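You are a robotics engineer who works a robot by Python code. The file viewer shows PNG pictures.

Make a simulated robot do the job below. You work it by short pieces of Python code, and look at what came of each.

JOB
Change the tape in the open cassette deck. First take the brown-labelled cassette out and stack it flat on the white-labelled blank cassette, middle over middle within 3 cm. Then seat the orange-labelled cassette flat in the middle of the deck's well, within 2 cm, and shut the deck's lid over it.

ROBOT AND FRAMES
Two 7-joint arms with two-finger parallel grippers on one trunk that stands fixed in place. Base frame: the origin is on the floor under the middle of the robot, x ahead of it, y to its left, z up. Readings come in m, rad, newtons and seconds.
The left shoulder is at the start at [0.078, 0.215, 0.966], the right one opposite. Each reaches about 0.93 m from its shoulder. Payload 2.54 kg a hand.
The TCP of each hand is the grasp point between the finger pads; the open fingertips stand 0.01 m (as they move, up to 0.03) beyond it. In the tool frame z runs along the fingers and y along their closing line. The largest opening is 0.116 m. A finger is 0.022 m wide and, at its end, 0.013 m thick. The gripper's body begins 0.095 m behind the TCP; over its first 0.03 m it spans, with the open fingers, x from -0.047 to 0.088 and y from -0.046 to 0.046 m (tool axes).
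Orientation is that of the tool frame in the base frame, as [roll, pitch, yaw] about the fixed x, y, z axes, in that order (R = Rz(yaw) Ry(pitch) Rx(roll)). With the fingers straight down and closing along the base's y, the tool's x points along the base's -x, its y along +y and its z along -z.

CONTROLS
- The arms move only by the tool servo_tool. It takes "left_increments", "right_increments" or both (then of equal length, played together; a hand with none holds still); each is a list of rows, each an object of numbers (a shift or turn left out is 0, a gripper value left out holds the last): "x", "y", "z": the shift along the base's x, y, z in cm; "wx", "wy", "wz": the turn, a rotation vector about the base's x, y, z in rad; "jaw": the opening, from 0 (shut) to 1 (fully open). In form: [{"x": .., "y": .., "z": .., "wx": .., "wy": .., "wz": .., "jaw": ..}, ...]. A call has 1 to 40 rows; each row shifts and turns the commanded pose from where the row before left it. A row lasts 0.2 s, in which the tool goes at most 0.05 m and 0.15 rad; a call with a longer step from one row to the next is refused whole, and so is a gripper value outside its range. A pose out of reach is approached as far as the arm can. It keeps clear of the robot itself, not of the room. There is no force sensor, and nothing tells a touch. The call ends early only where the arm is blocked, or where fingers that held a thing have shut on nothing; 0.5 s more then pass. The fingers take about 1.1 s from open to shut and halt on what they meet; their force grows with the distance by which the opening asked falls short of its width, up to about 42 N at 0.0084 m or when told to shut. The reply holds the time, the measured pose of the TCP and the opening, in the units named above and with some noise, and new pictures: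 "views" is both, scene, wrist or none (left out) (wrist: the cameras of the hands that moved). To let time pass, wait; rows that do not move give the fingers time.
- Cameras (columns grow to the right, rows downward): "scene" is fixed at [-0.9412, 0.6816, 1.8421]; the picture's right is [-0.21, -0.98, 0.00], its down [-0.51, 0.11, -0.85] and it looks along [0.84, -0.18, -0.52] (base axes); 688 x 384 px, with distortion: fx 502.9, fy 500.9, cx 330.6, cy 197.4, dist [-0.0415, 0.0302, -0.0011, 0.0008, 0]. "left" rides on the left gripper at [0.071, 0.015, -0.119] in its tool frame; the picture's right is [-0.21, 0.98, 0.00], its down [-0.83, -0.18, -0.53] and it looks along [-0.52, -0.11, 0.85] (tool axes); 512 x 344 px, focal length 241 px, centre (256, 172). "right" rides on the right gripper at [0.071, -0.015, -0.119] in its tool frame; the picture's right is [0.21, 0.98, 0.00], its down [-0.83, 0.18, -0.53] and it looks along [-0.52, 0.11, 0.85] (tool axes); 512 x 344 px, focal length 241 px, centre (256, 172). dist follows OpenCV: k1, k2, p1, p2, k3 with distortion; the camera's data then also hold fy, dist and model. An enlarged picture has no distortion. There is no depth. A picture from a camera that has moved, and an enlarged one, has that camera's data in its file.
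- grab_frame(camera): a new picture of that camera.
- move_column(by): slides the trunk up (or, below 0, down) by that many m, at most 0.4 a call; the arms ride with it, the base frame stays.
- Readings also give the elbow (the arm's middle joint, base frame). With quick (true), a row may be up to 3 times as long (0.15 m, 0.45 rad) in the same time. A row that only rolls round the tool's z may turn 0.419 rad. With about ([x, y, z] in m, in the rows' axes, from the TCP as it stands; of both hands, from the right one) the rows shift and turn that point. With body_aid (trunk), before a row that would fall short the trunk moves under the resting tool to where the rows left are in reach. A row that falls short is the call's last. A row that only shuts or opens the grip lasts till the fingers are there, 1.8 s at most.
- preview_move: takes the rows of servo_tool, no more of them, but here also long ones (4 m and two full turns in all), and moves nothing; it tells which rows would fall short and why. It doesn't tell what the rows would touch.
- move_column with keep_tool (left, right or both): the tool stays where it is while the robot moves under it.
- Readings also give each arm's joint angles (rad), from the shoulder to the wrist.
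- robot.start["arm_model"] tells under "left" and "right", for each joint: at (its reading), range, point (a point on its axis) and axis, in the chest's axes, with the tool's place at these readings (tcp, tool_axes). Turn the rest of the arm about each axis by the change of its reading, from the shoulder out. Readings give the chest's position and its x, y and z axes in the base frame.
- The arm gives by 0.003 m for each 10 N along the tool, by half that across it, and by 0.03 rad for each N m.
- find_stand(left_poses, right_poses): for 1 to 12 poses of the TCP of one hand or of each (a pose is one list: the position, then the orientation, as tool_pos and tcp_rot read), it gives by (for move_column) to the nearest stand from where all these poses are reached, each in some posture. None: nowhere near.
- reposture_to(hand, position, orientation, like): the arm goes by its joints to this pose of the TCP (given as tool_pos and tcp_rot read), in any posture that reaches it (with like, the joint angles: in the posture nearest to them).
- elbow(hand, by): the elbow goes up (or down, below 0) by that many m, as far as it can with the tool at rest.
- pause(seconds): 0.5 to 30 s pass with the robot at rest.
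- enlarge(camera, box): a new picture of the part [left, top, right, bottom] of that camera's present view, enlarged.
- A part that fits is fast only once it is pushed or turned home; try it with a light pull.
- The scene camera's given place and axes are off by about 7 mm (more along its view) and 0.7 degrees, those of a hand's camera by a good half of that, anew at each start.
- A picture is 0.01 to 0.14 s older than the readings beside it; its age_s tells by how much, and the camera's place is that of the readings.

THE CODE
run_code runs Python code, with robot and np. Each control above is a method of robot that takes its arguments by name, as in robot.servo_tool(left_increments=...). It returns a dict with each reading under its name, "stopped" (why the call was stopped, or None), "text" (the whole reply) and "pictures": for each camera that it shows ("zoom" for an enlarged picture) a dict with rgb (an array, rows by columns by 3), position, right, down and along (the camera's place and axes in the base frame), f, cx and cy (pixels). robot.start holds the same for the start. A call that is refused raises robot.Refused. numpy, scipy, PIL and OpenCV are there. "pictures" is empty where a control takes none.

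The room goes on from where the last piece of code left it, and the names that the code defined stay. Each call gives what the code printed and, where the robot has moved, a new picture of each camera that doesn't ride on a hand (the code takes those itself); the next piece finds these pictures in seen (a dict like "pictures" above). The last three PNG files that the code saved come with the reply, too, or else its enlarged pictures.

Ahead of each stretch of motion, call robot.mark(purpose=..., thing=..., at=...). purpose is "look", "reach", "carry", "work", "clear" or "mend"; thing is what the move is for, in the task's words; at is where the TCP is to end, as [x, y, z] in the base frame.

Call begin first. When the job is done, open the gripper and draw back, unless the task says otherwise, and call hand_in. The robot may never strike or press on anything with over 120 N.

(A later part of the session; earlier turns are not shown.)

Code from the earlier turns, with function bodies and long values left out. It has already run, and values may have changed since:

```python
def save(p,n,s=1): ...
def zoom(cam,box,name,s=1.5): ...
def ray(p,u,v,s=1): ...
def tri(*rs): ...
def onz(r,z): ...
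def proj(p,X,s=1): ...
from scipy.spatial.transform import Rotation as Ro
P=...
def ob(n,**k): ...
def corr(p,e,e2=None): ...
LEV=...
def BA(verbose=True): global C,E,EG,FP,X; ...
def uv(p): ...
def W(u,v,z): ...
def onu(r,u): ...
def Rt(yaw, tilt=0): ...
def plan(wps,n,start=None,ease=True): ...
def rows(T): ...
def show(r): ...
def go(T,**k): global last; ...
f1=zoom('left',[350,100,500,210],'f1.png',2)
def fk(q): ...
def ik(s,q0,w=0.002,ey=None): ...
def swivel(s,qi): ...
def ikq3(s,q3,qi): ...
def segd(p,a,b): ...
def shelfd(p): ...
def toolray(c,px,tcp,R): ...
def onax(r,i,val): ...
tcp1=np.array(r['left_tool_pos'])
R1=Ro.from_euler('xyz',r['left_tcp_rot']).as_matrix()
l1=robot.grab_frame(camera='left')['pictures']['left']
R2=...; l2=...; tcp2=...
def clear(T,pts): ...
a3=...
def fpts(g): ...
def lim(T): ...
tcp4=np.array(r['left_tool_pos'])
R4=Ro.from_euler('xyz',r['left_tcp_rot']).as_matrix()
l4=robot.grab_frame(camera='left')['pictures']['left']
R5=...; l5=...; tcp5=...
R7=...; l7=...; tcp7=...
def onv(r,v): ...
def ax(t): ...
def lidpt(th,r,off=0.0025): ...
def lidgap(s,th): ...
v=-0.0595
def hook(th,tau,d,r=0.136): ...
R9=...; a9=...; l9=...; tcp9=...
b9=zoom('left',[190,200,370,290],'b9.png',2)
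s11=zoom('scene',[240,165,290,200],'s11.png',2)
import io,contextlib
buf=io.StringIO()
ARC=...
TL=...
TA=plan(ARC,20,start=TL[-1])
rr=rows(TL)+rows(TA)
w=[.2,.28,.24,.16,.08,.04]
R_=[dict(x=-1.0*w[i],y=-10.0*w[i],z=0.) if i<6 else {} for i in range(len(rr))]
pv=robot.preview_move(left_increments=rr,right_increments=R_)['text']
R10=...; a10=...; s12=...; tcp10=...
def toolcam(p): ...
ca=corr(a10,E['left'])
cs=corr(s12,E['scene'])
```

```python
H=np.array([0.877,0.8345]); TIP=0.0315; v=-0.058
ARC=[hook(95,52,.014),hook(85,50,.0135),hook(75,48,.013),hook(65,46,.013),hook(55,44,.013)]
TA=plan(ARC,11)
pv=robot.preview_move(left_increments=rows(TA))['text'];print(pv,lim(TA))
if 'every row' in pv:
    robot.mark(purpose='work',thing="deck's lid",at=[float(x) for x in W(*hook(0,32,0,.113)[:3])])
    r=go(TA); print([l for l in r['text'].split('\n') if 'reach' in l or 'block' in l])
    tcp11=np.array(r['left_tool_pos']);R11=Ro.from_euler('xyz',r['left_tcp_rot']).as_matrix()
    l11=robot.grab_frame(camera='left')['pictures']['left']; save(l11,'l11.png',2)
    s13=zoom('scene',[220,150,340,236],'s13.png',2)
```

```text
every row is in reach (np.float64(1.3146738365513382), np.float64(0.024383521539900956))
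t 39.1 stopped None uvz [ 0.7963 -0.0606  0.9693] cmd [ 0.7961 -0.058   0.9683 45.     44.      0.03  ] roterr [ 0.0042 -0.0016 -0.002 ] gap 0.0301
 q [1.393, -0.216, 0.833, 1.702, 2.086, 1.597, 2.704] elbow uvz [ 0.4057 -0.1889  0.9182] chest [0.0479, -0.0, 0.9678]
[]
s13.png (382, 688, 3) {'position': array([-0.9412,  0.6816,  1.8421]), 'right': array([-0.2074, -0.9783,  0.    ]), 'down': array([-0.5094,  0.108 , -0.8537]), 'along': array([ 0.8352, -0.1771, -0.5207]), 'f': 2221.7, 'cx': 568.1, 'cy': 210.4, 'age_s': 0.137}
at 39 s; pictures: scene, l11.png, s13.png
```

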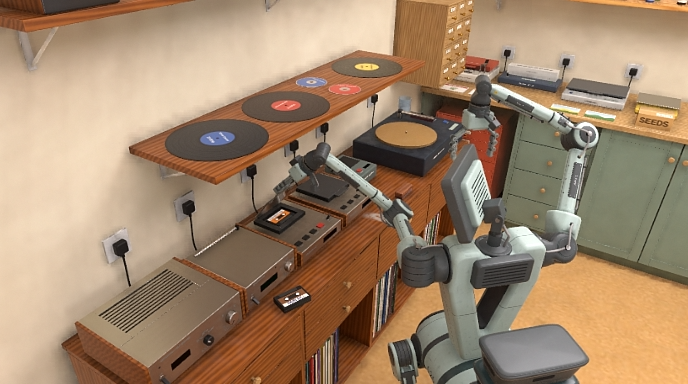

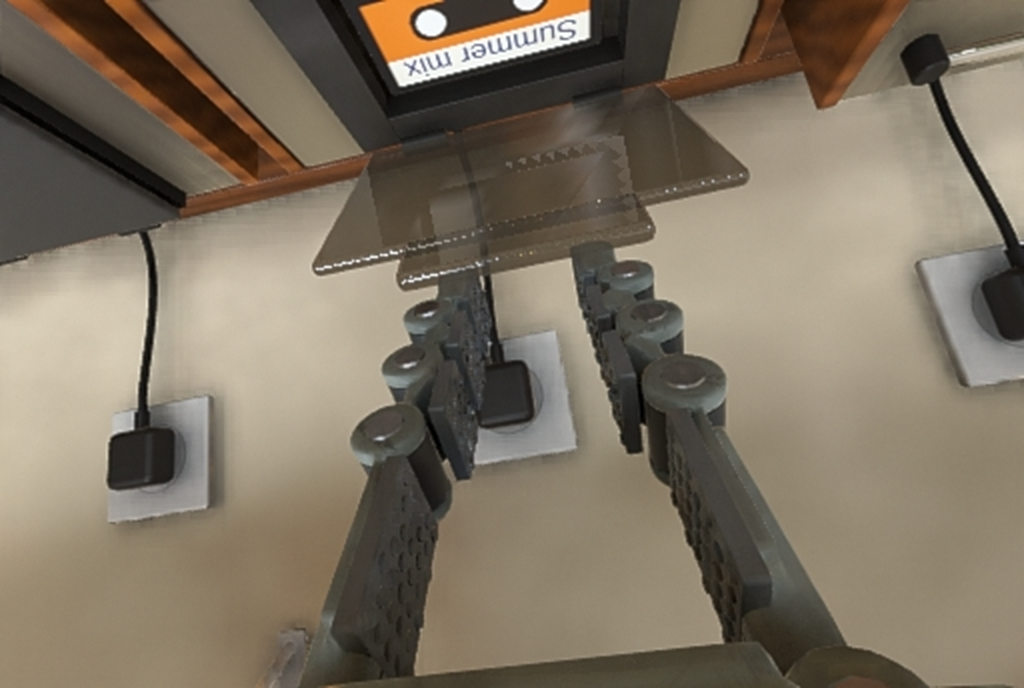

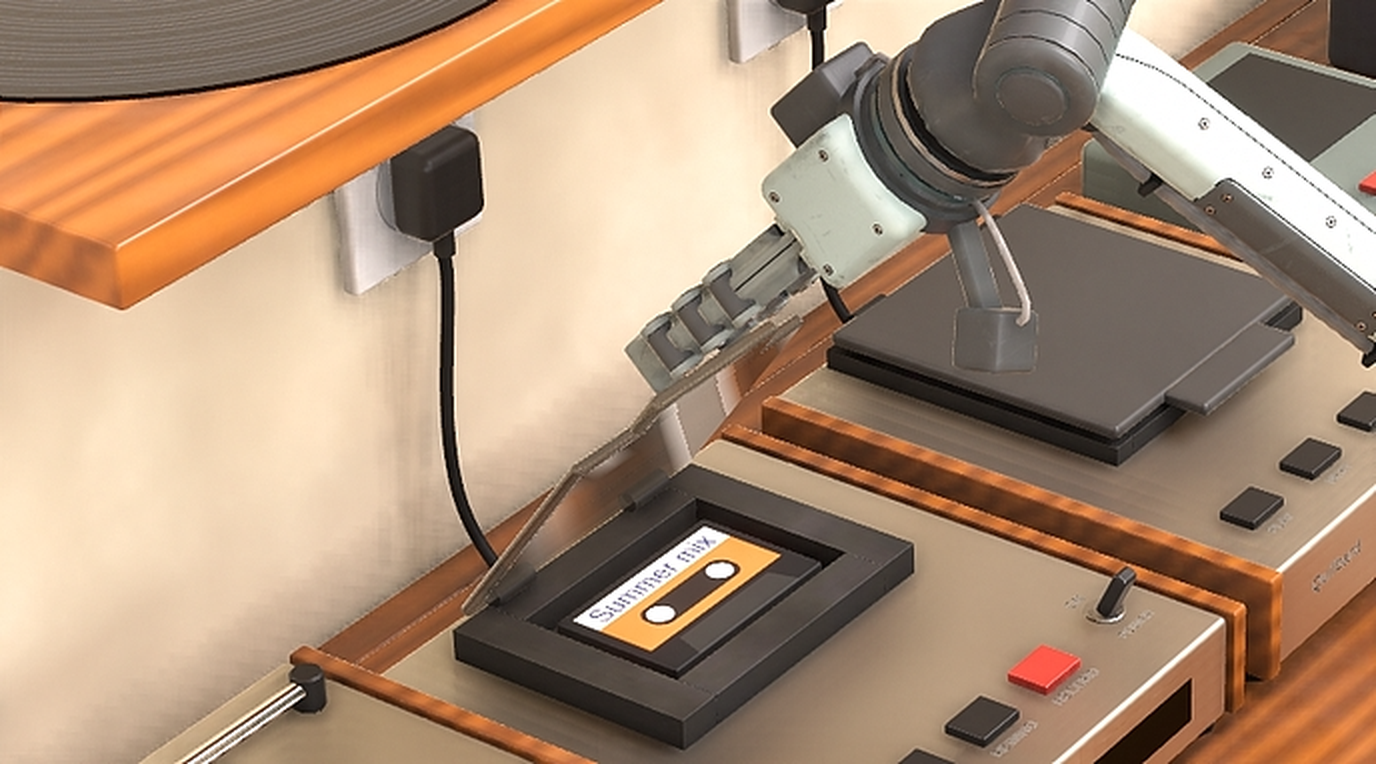

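```python
ARC=[hook(47,43,.013),hook(35,41,0,.122),hook(22,39,0,.119),hook(10,37,0,.116),hook(-0.5,36,0,.113)]
TA=plan(ARC,13)
q=np.array(last['left_joint angles'])
for s in TA[1::3]: q,e=ik(s,q);print(q.round(2),uv(fk(q)[2][3]))
pv=robot.preview_move(left_increments=rows(TA))['text'];print(pv,lim(TA))
if 'every row' in pv:
    robot.mark(purpose='work',thing="deck's lid",at=[float(x) for x in W(*TA[-1][:3])])
    r=go(TA); print([l for l in r['text'].split('\n') if 'reach' in l or 'block' in l])
    tcp12=np.array(r['left_tool_pos']);R12=Ro.from_euler('xyz',r['left_tcp_rot']).as_matrix()
    l12=robot.grab_frame(camera='left')['pictures']['left']; save(l12,'l12.png',2)
    s14=zoom('scene',[246,192,318,240],'s14.png',2)
```

```text
[ 1.39 -0.22  0.83  1.71  2.08  1.6   2.7 ] [ 0.4057 -0.1875  0.9171]
[ 1.36 -0.25  0.84  1.77  2.07  1.63  2.68] [ 0.3939 -0.1936  0.9067]
[ 1.31 -0.29  0.85  1.83  2.06  1.65  2.66] [ 0.3799 -0.1984  0.8901]
[ 1.26 -0.31  0.89  1.85  2.08  1.64  2.67] [ 0.3728 -0.198   0.8743]
[ 1.24 -0.31  0.91  1.85  2.09  1.63  2.67] [ 0.3707 -0.197   0.8673]
every row is in reach (np.float64(1.2791018565837429), np.float64(0.019048004467936055))
t 41.8 stopped None uvz [ 0.7534 -0.0601  0.871 ] cmd [ 0.7544 -0.058   0.868  45.     36.      0.03  ] roterr [ 0.0051 -0.0058  0.0008] gap 0.0301
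 q [1.243, -0.319, 0.908, 1.854, 2.093, 1.62, 2.67] elbow uvz [ 0.3696 -0.2003  0.8705] chest [0.0474, -0.0006, 0.9665]
[]
s14.png (382, 688, 3) {'position': array([-0.9412,  0.6816,  1.8421]), 'right': array([-0.2074, -0.9783,  0.    ]), 'down': array([-0.5094,  0.108 , -0.8537]), 'along': array([ 0.8352, -0.1771, -0.5207]), 'f': 3983.5, 'cx': 729.5, 'cy': 42.8, 'age_s': 0.132}
at 42 s; pictures: scene, l12.png, s14.png
```

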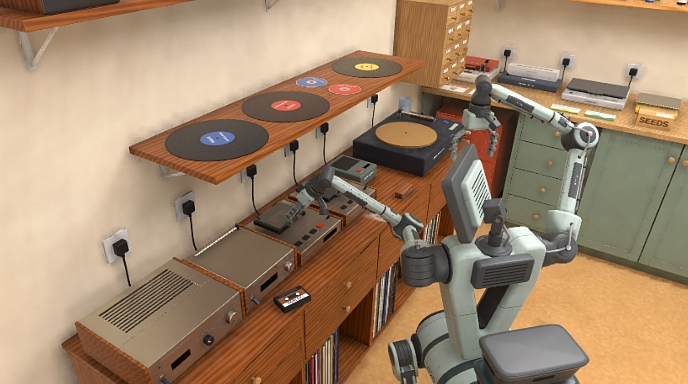

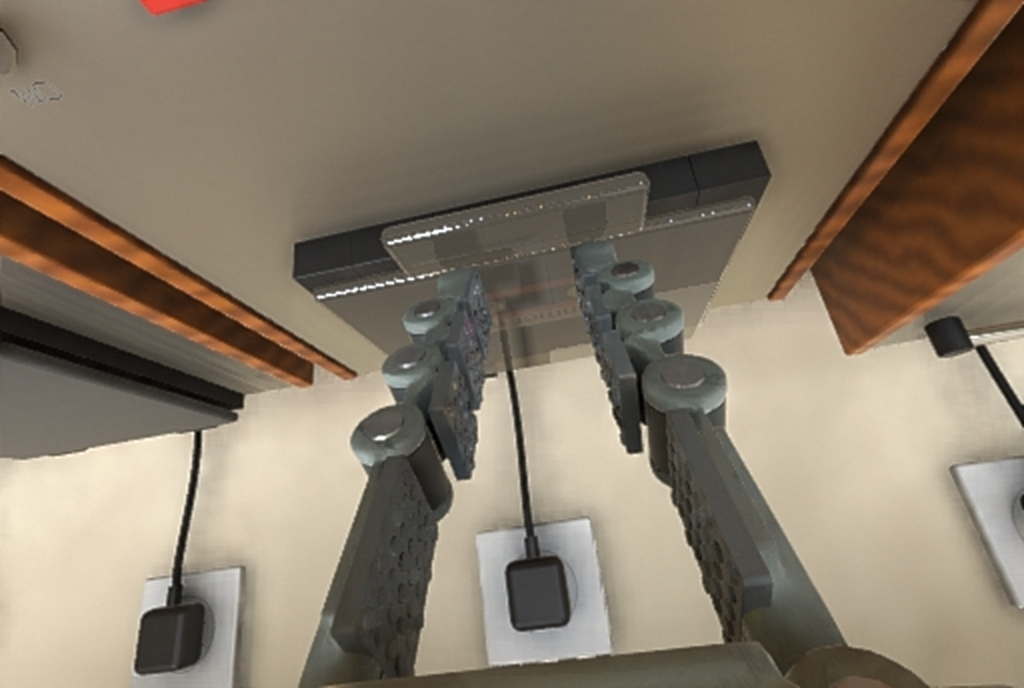

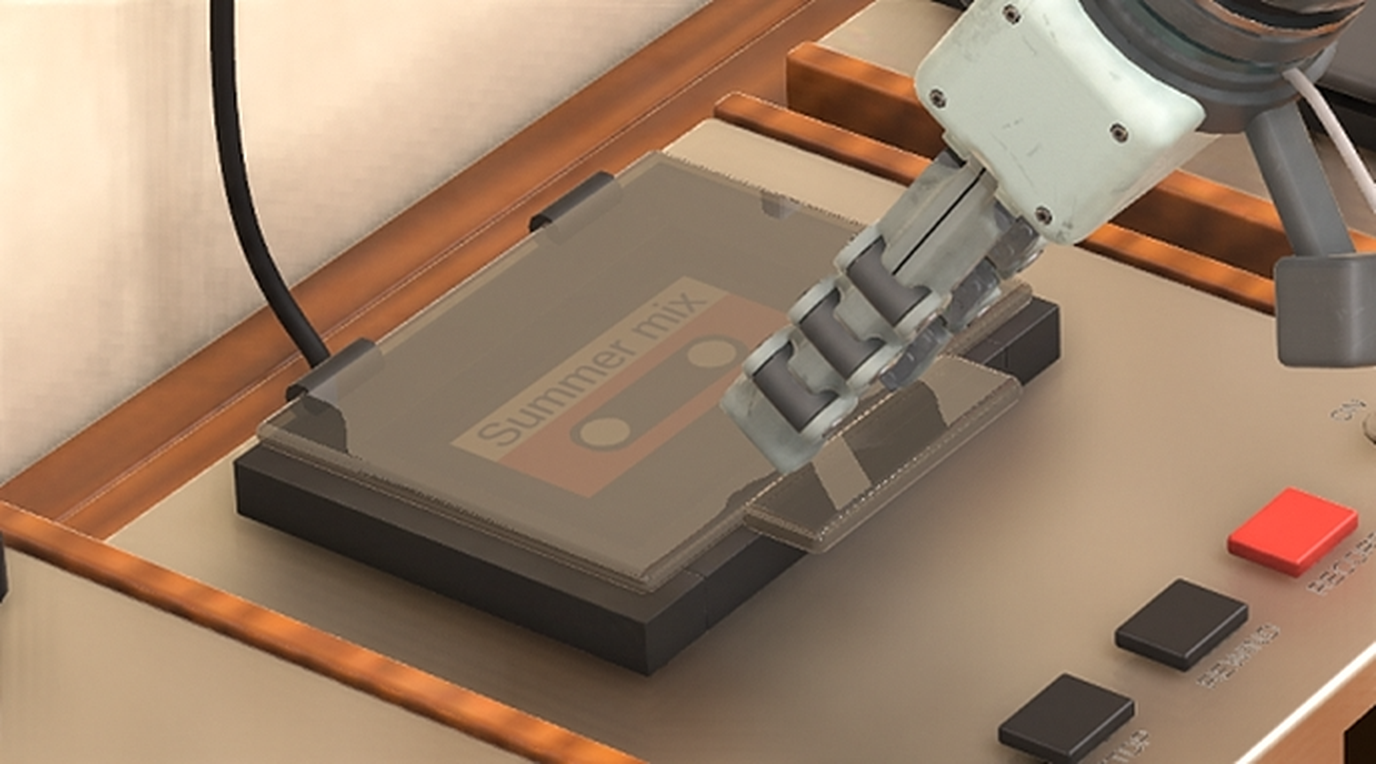

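```python
cs=corr(s14,E['scene']);ca=corr(l12,E['left'])
for n,px in [('lid back',(257,429)),('lid front',(648,579))]: print(n,uv(onv(ray(cs,*px,2),0.0152)))
for n,px in [('rim back',(234,460)),('rim front',(648,622))]: print(n,uv(onv(ray(cs,*px,2),0.0202)))
for n,pa,ps in [('lidFL',(755,205),(648,579)),('rimFL',(771,176),(648,622)),('tabL',(651,180),(820,540)),('lidFR',(314,298),(1031,287)),('rimFR',(293,277),(1060,306))]:
    x,e=tri(ray(ca,*pa,2),ray(cs,*ps,2)); print(n,uv(x),e)
a12=zoom('left',[270,60,400,150],'a12.png',2)
```

```text
lid back [0.8769 0.0152 0.8373]
lid front [0.7635 0.0152 0.8382]
rim back [0.8801 0.0202 0.8304]
rim front [0.76   0.0202 0.8308]
lidFL [0.7637 0.0149 0.838 ] [0.0001, 0.0001]
rimFL [0.7598 0.0205 0.8313] [0.0003, 0.0003]
tabL [ 0.7413 -0.0189  0.8377] [0.0, 0.0]
lidFR [ 0.7634 -0.131   0.8387] [0.0003, 0.0003]
rimFR [ 0.759  -0.1363  0.8319] [0.0001, 0.0001]
a12.png (344, 512, 3) {'position': array([0.4735, 0.4115, 0.9242]), 'right': array([-0.5697,  0.812 ,  0.1269]), 'down': array([0.3717, 0.1169, 0.921 ]), 'along': array([ 0.733 ,  0.5718, -0.3685]), 'f': 919.8, 'cx': -46.0, 'cy': 428.1, 'age_s': 0.109}
at 42 s; pictures: a12.png
```

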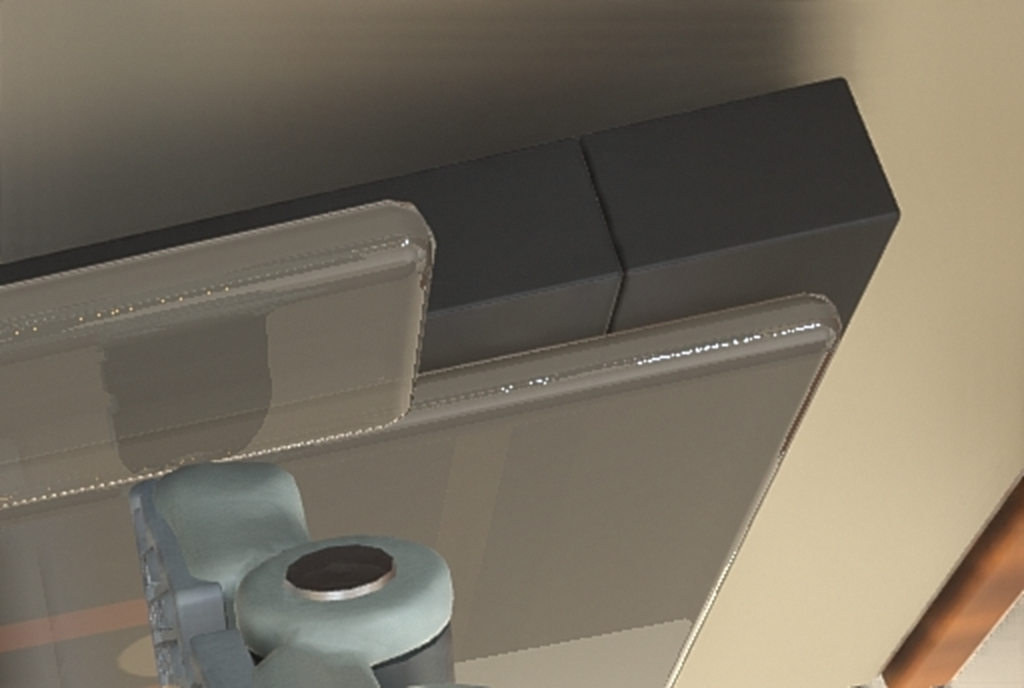

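```python
T=plan([[0.748,-0.052,0.90,45,36,0.045],[0.69,0.02,0.98,45,36,0.116]],9)
pv=robot.preview_move(left_increments=rows(T))['text'];print(pv,lim(T),clear(T,fpts(0.116)))
if 'every row' in pv:
    robot.mark(purpose='clear',thing="deck's lid",at=[float(x) for x in W(*T[-1][:3])])
    r=go(T); print([l for l in r['text'].split('\n') if 'reach' in l or 'block' in l])
    l13=robot.grab_frame(camera='left')['pictures']['left']; save(l13,'l13.png',2)
    s15=zoom('scene',[246,192,318,240],'s15.png',2)
    s16=zoom('scene',[230,160,390,330],'s16.png',2)
```

```text
every row is in reach (np.float64(2.5484638929525776), np.float64(0.0)) {'tuner': np.float64(0.065), 'knob': np.float64(0.125), 'deck': np.float64(0.013), 'sw': np.float64(0.258), 'shelf': np.float64(0.076)}
t 44.1 stopped None uvz [0.6894 0.0194 0.9807] cmd [ 0.69   0.02   0.98  45.    36.     0.116] roterr [ 0.0018 -0.0048 -0.0033] gap 0.1157
 q [1.461, -0.223, 0.813, 2.007, 1.895, 1.874, 2.381] elbow uvz [ 0.4047 -0.1908  0.9453] chest [0.0479, 0.0003, 0.9696]
[]
s15.png (382, 688, 3) {'position': array([-0.9412,  0.6816,  1.8421]), 'right': array([-0.2074, -0.9783,  0.    ]), 'down': array([-0.5094,  0.108 , -0.8537]), 'along': array([ 0.8352, -0.1771, -0.5207]), 'f': 3983.5, 'cx': 729.5, 'cy': 42.8, 'age_s': 0.114}
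s16.png (382, 688, 3) {'position': array([-0.9412,  0.6816,  1.8421]), 'right': array([-0.2074, -0.9783,  0.    ]), 'down': array([-0.5094,  0.108 , -0.8537]), 'along': array([ 0.8352, -0.1771, -0.5207]), 'f': 1121.3, 'cx': 390.2, 'cy': 83.7, 'age_s': 0.114}
at 44 s; pictures: scene, l13.png, s15.png, s16.png
```

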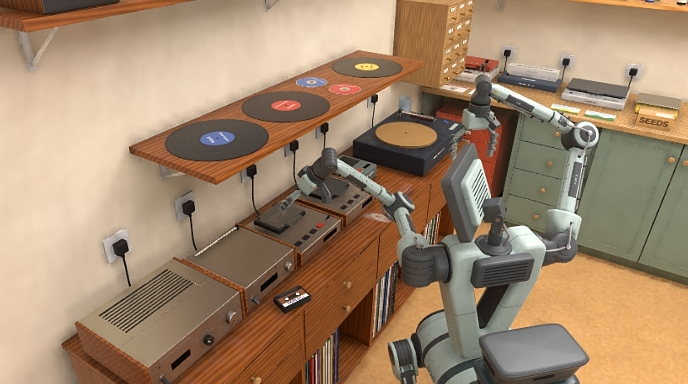

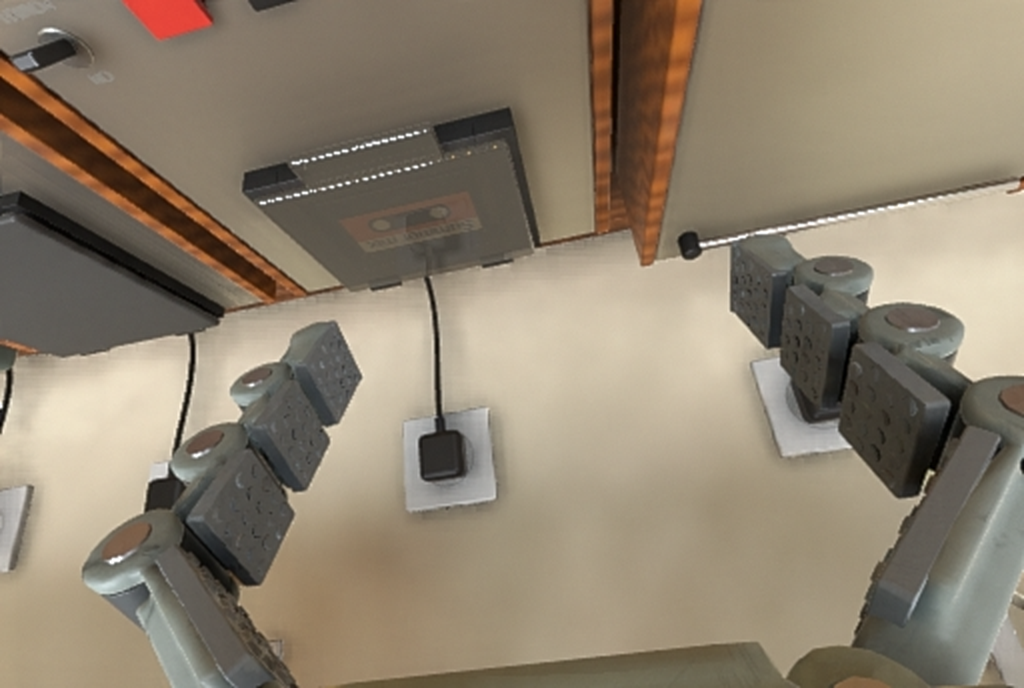

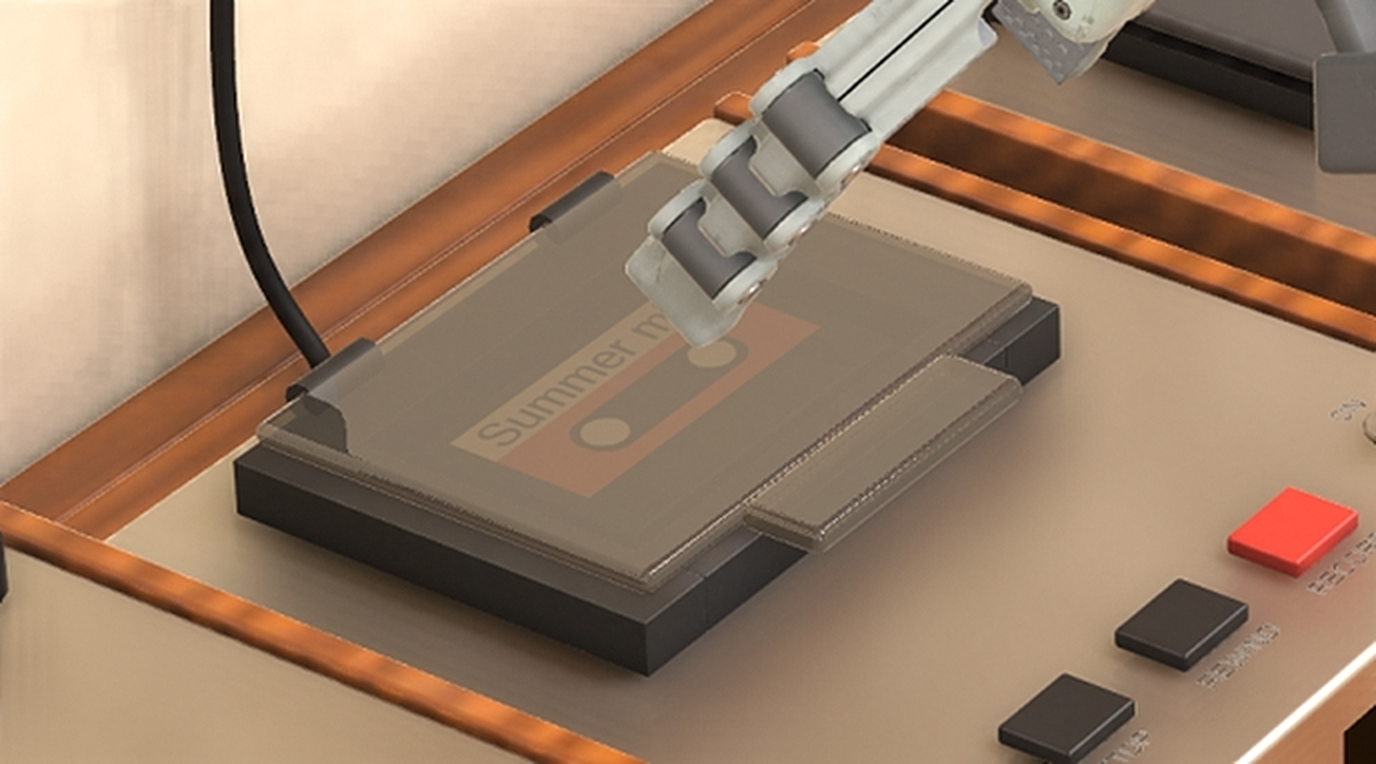

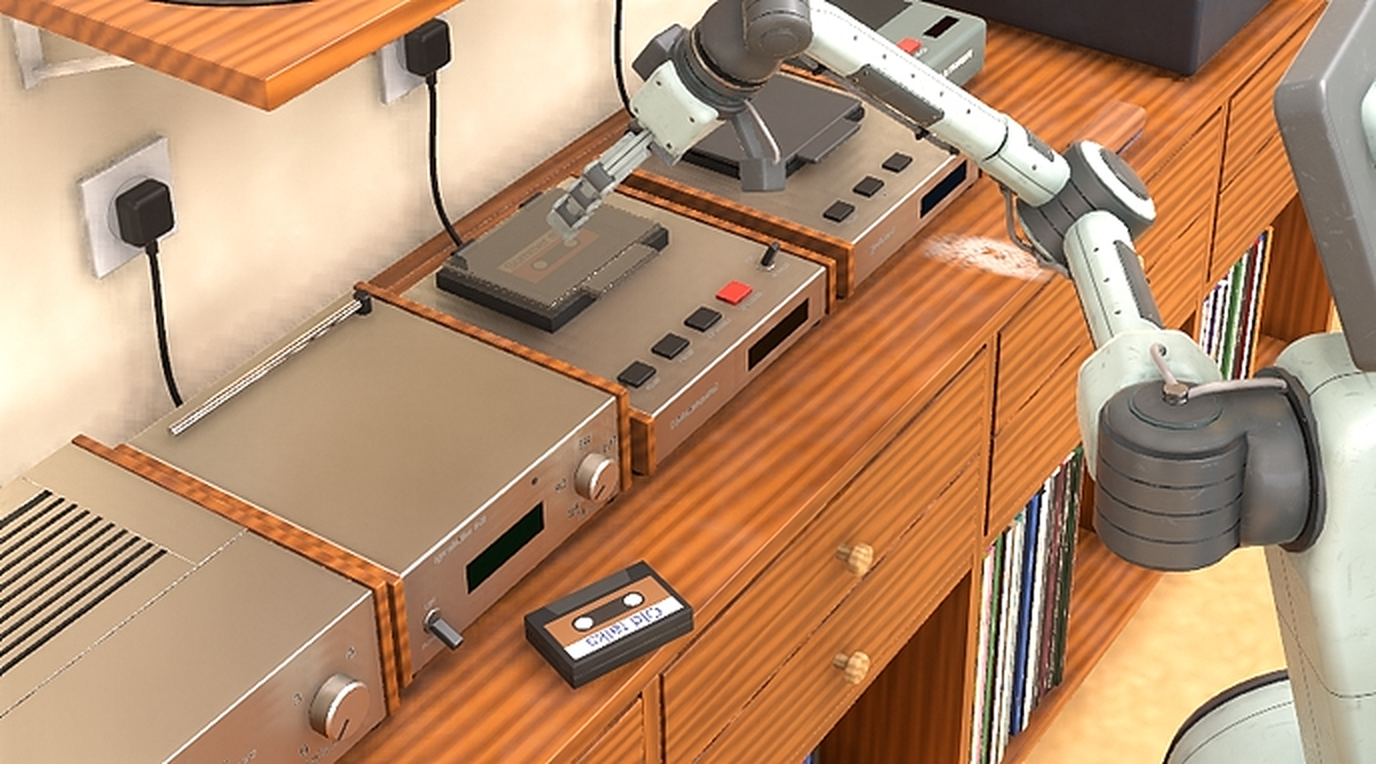

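Request:
hand_in()

```text
Handed in.
```

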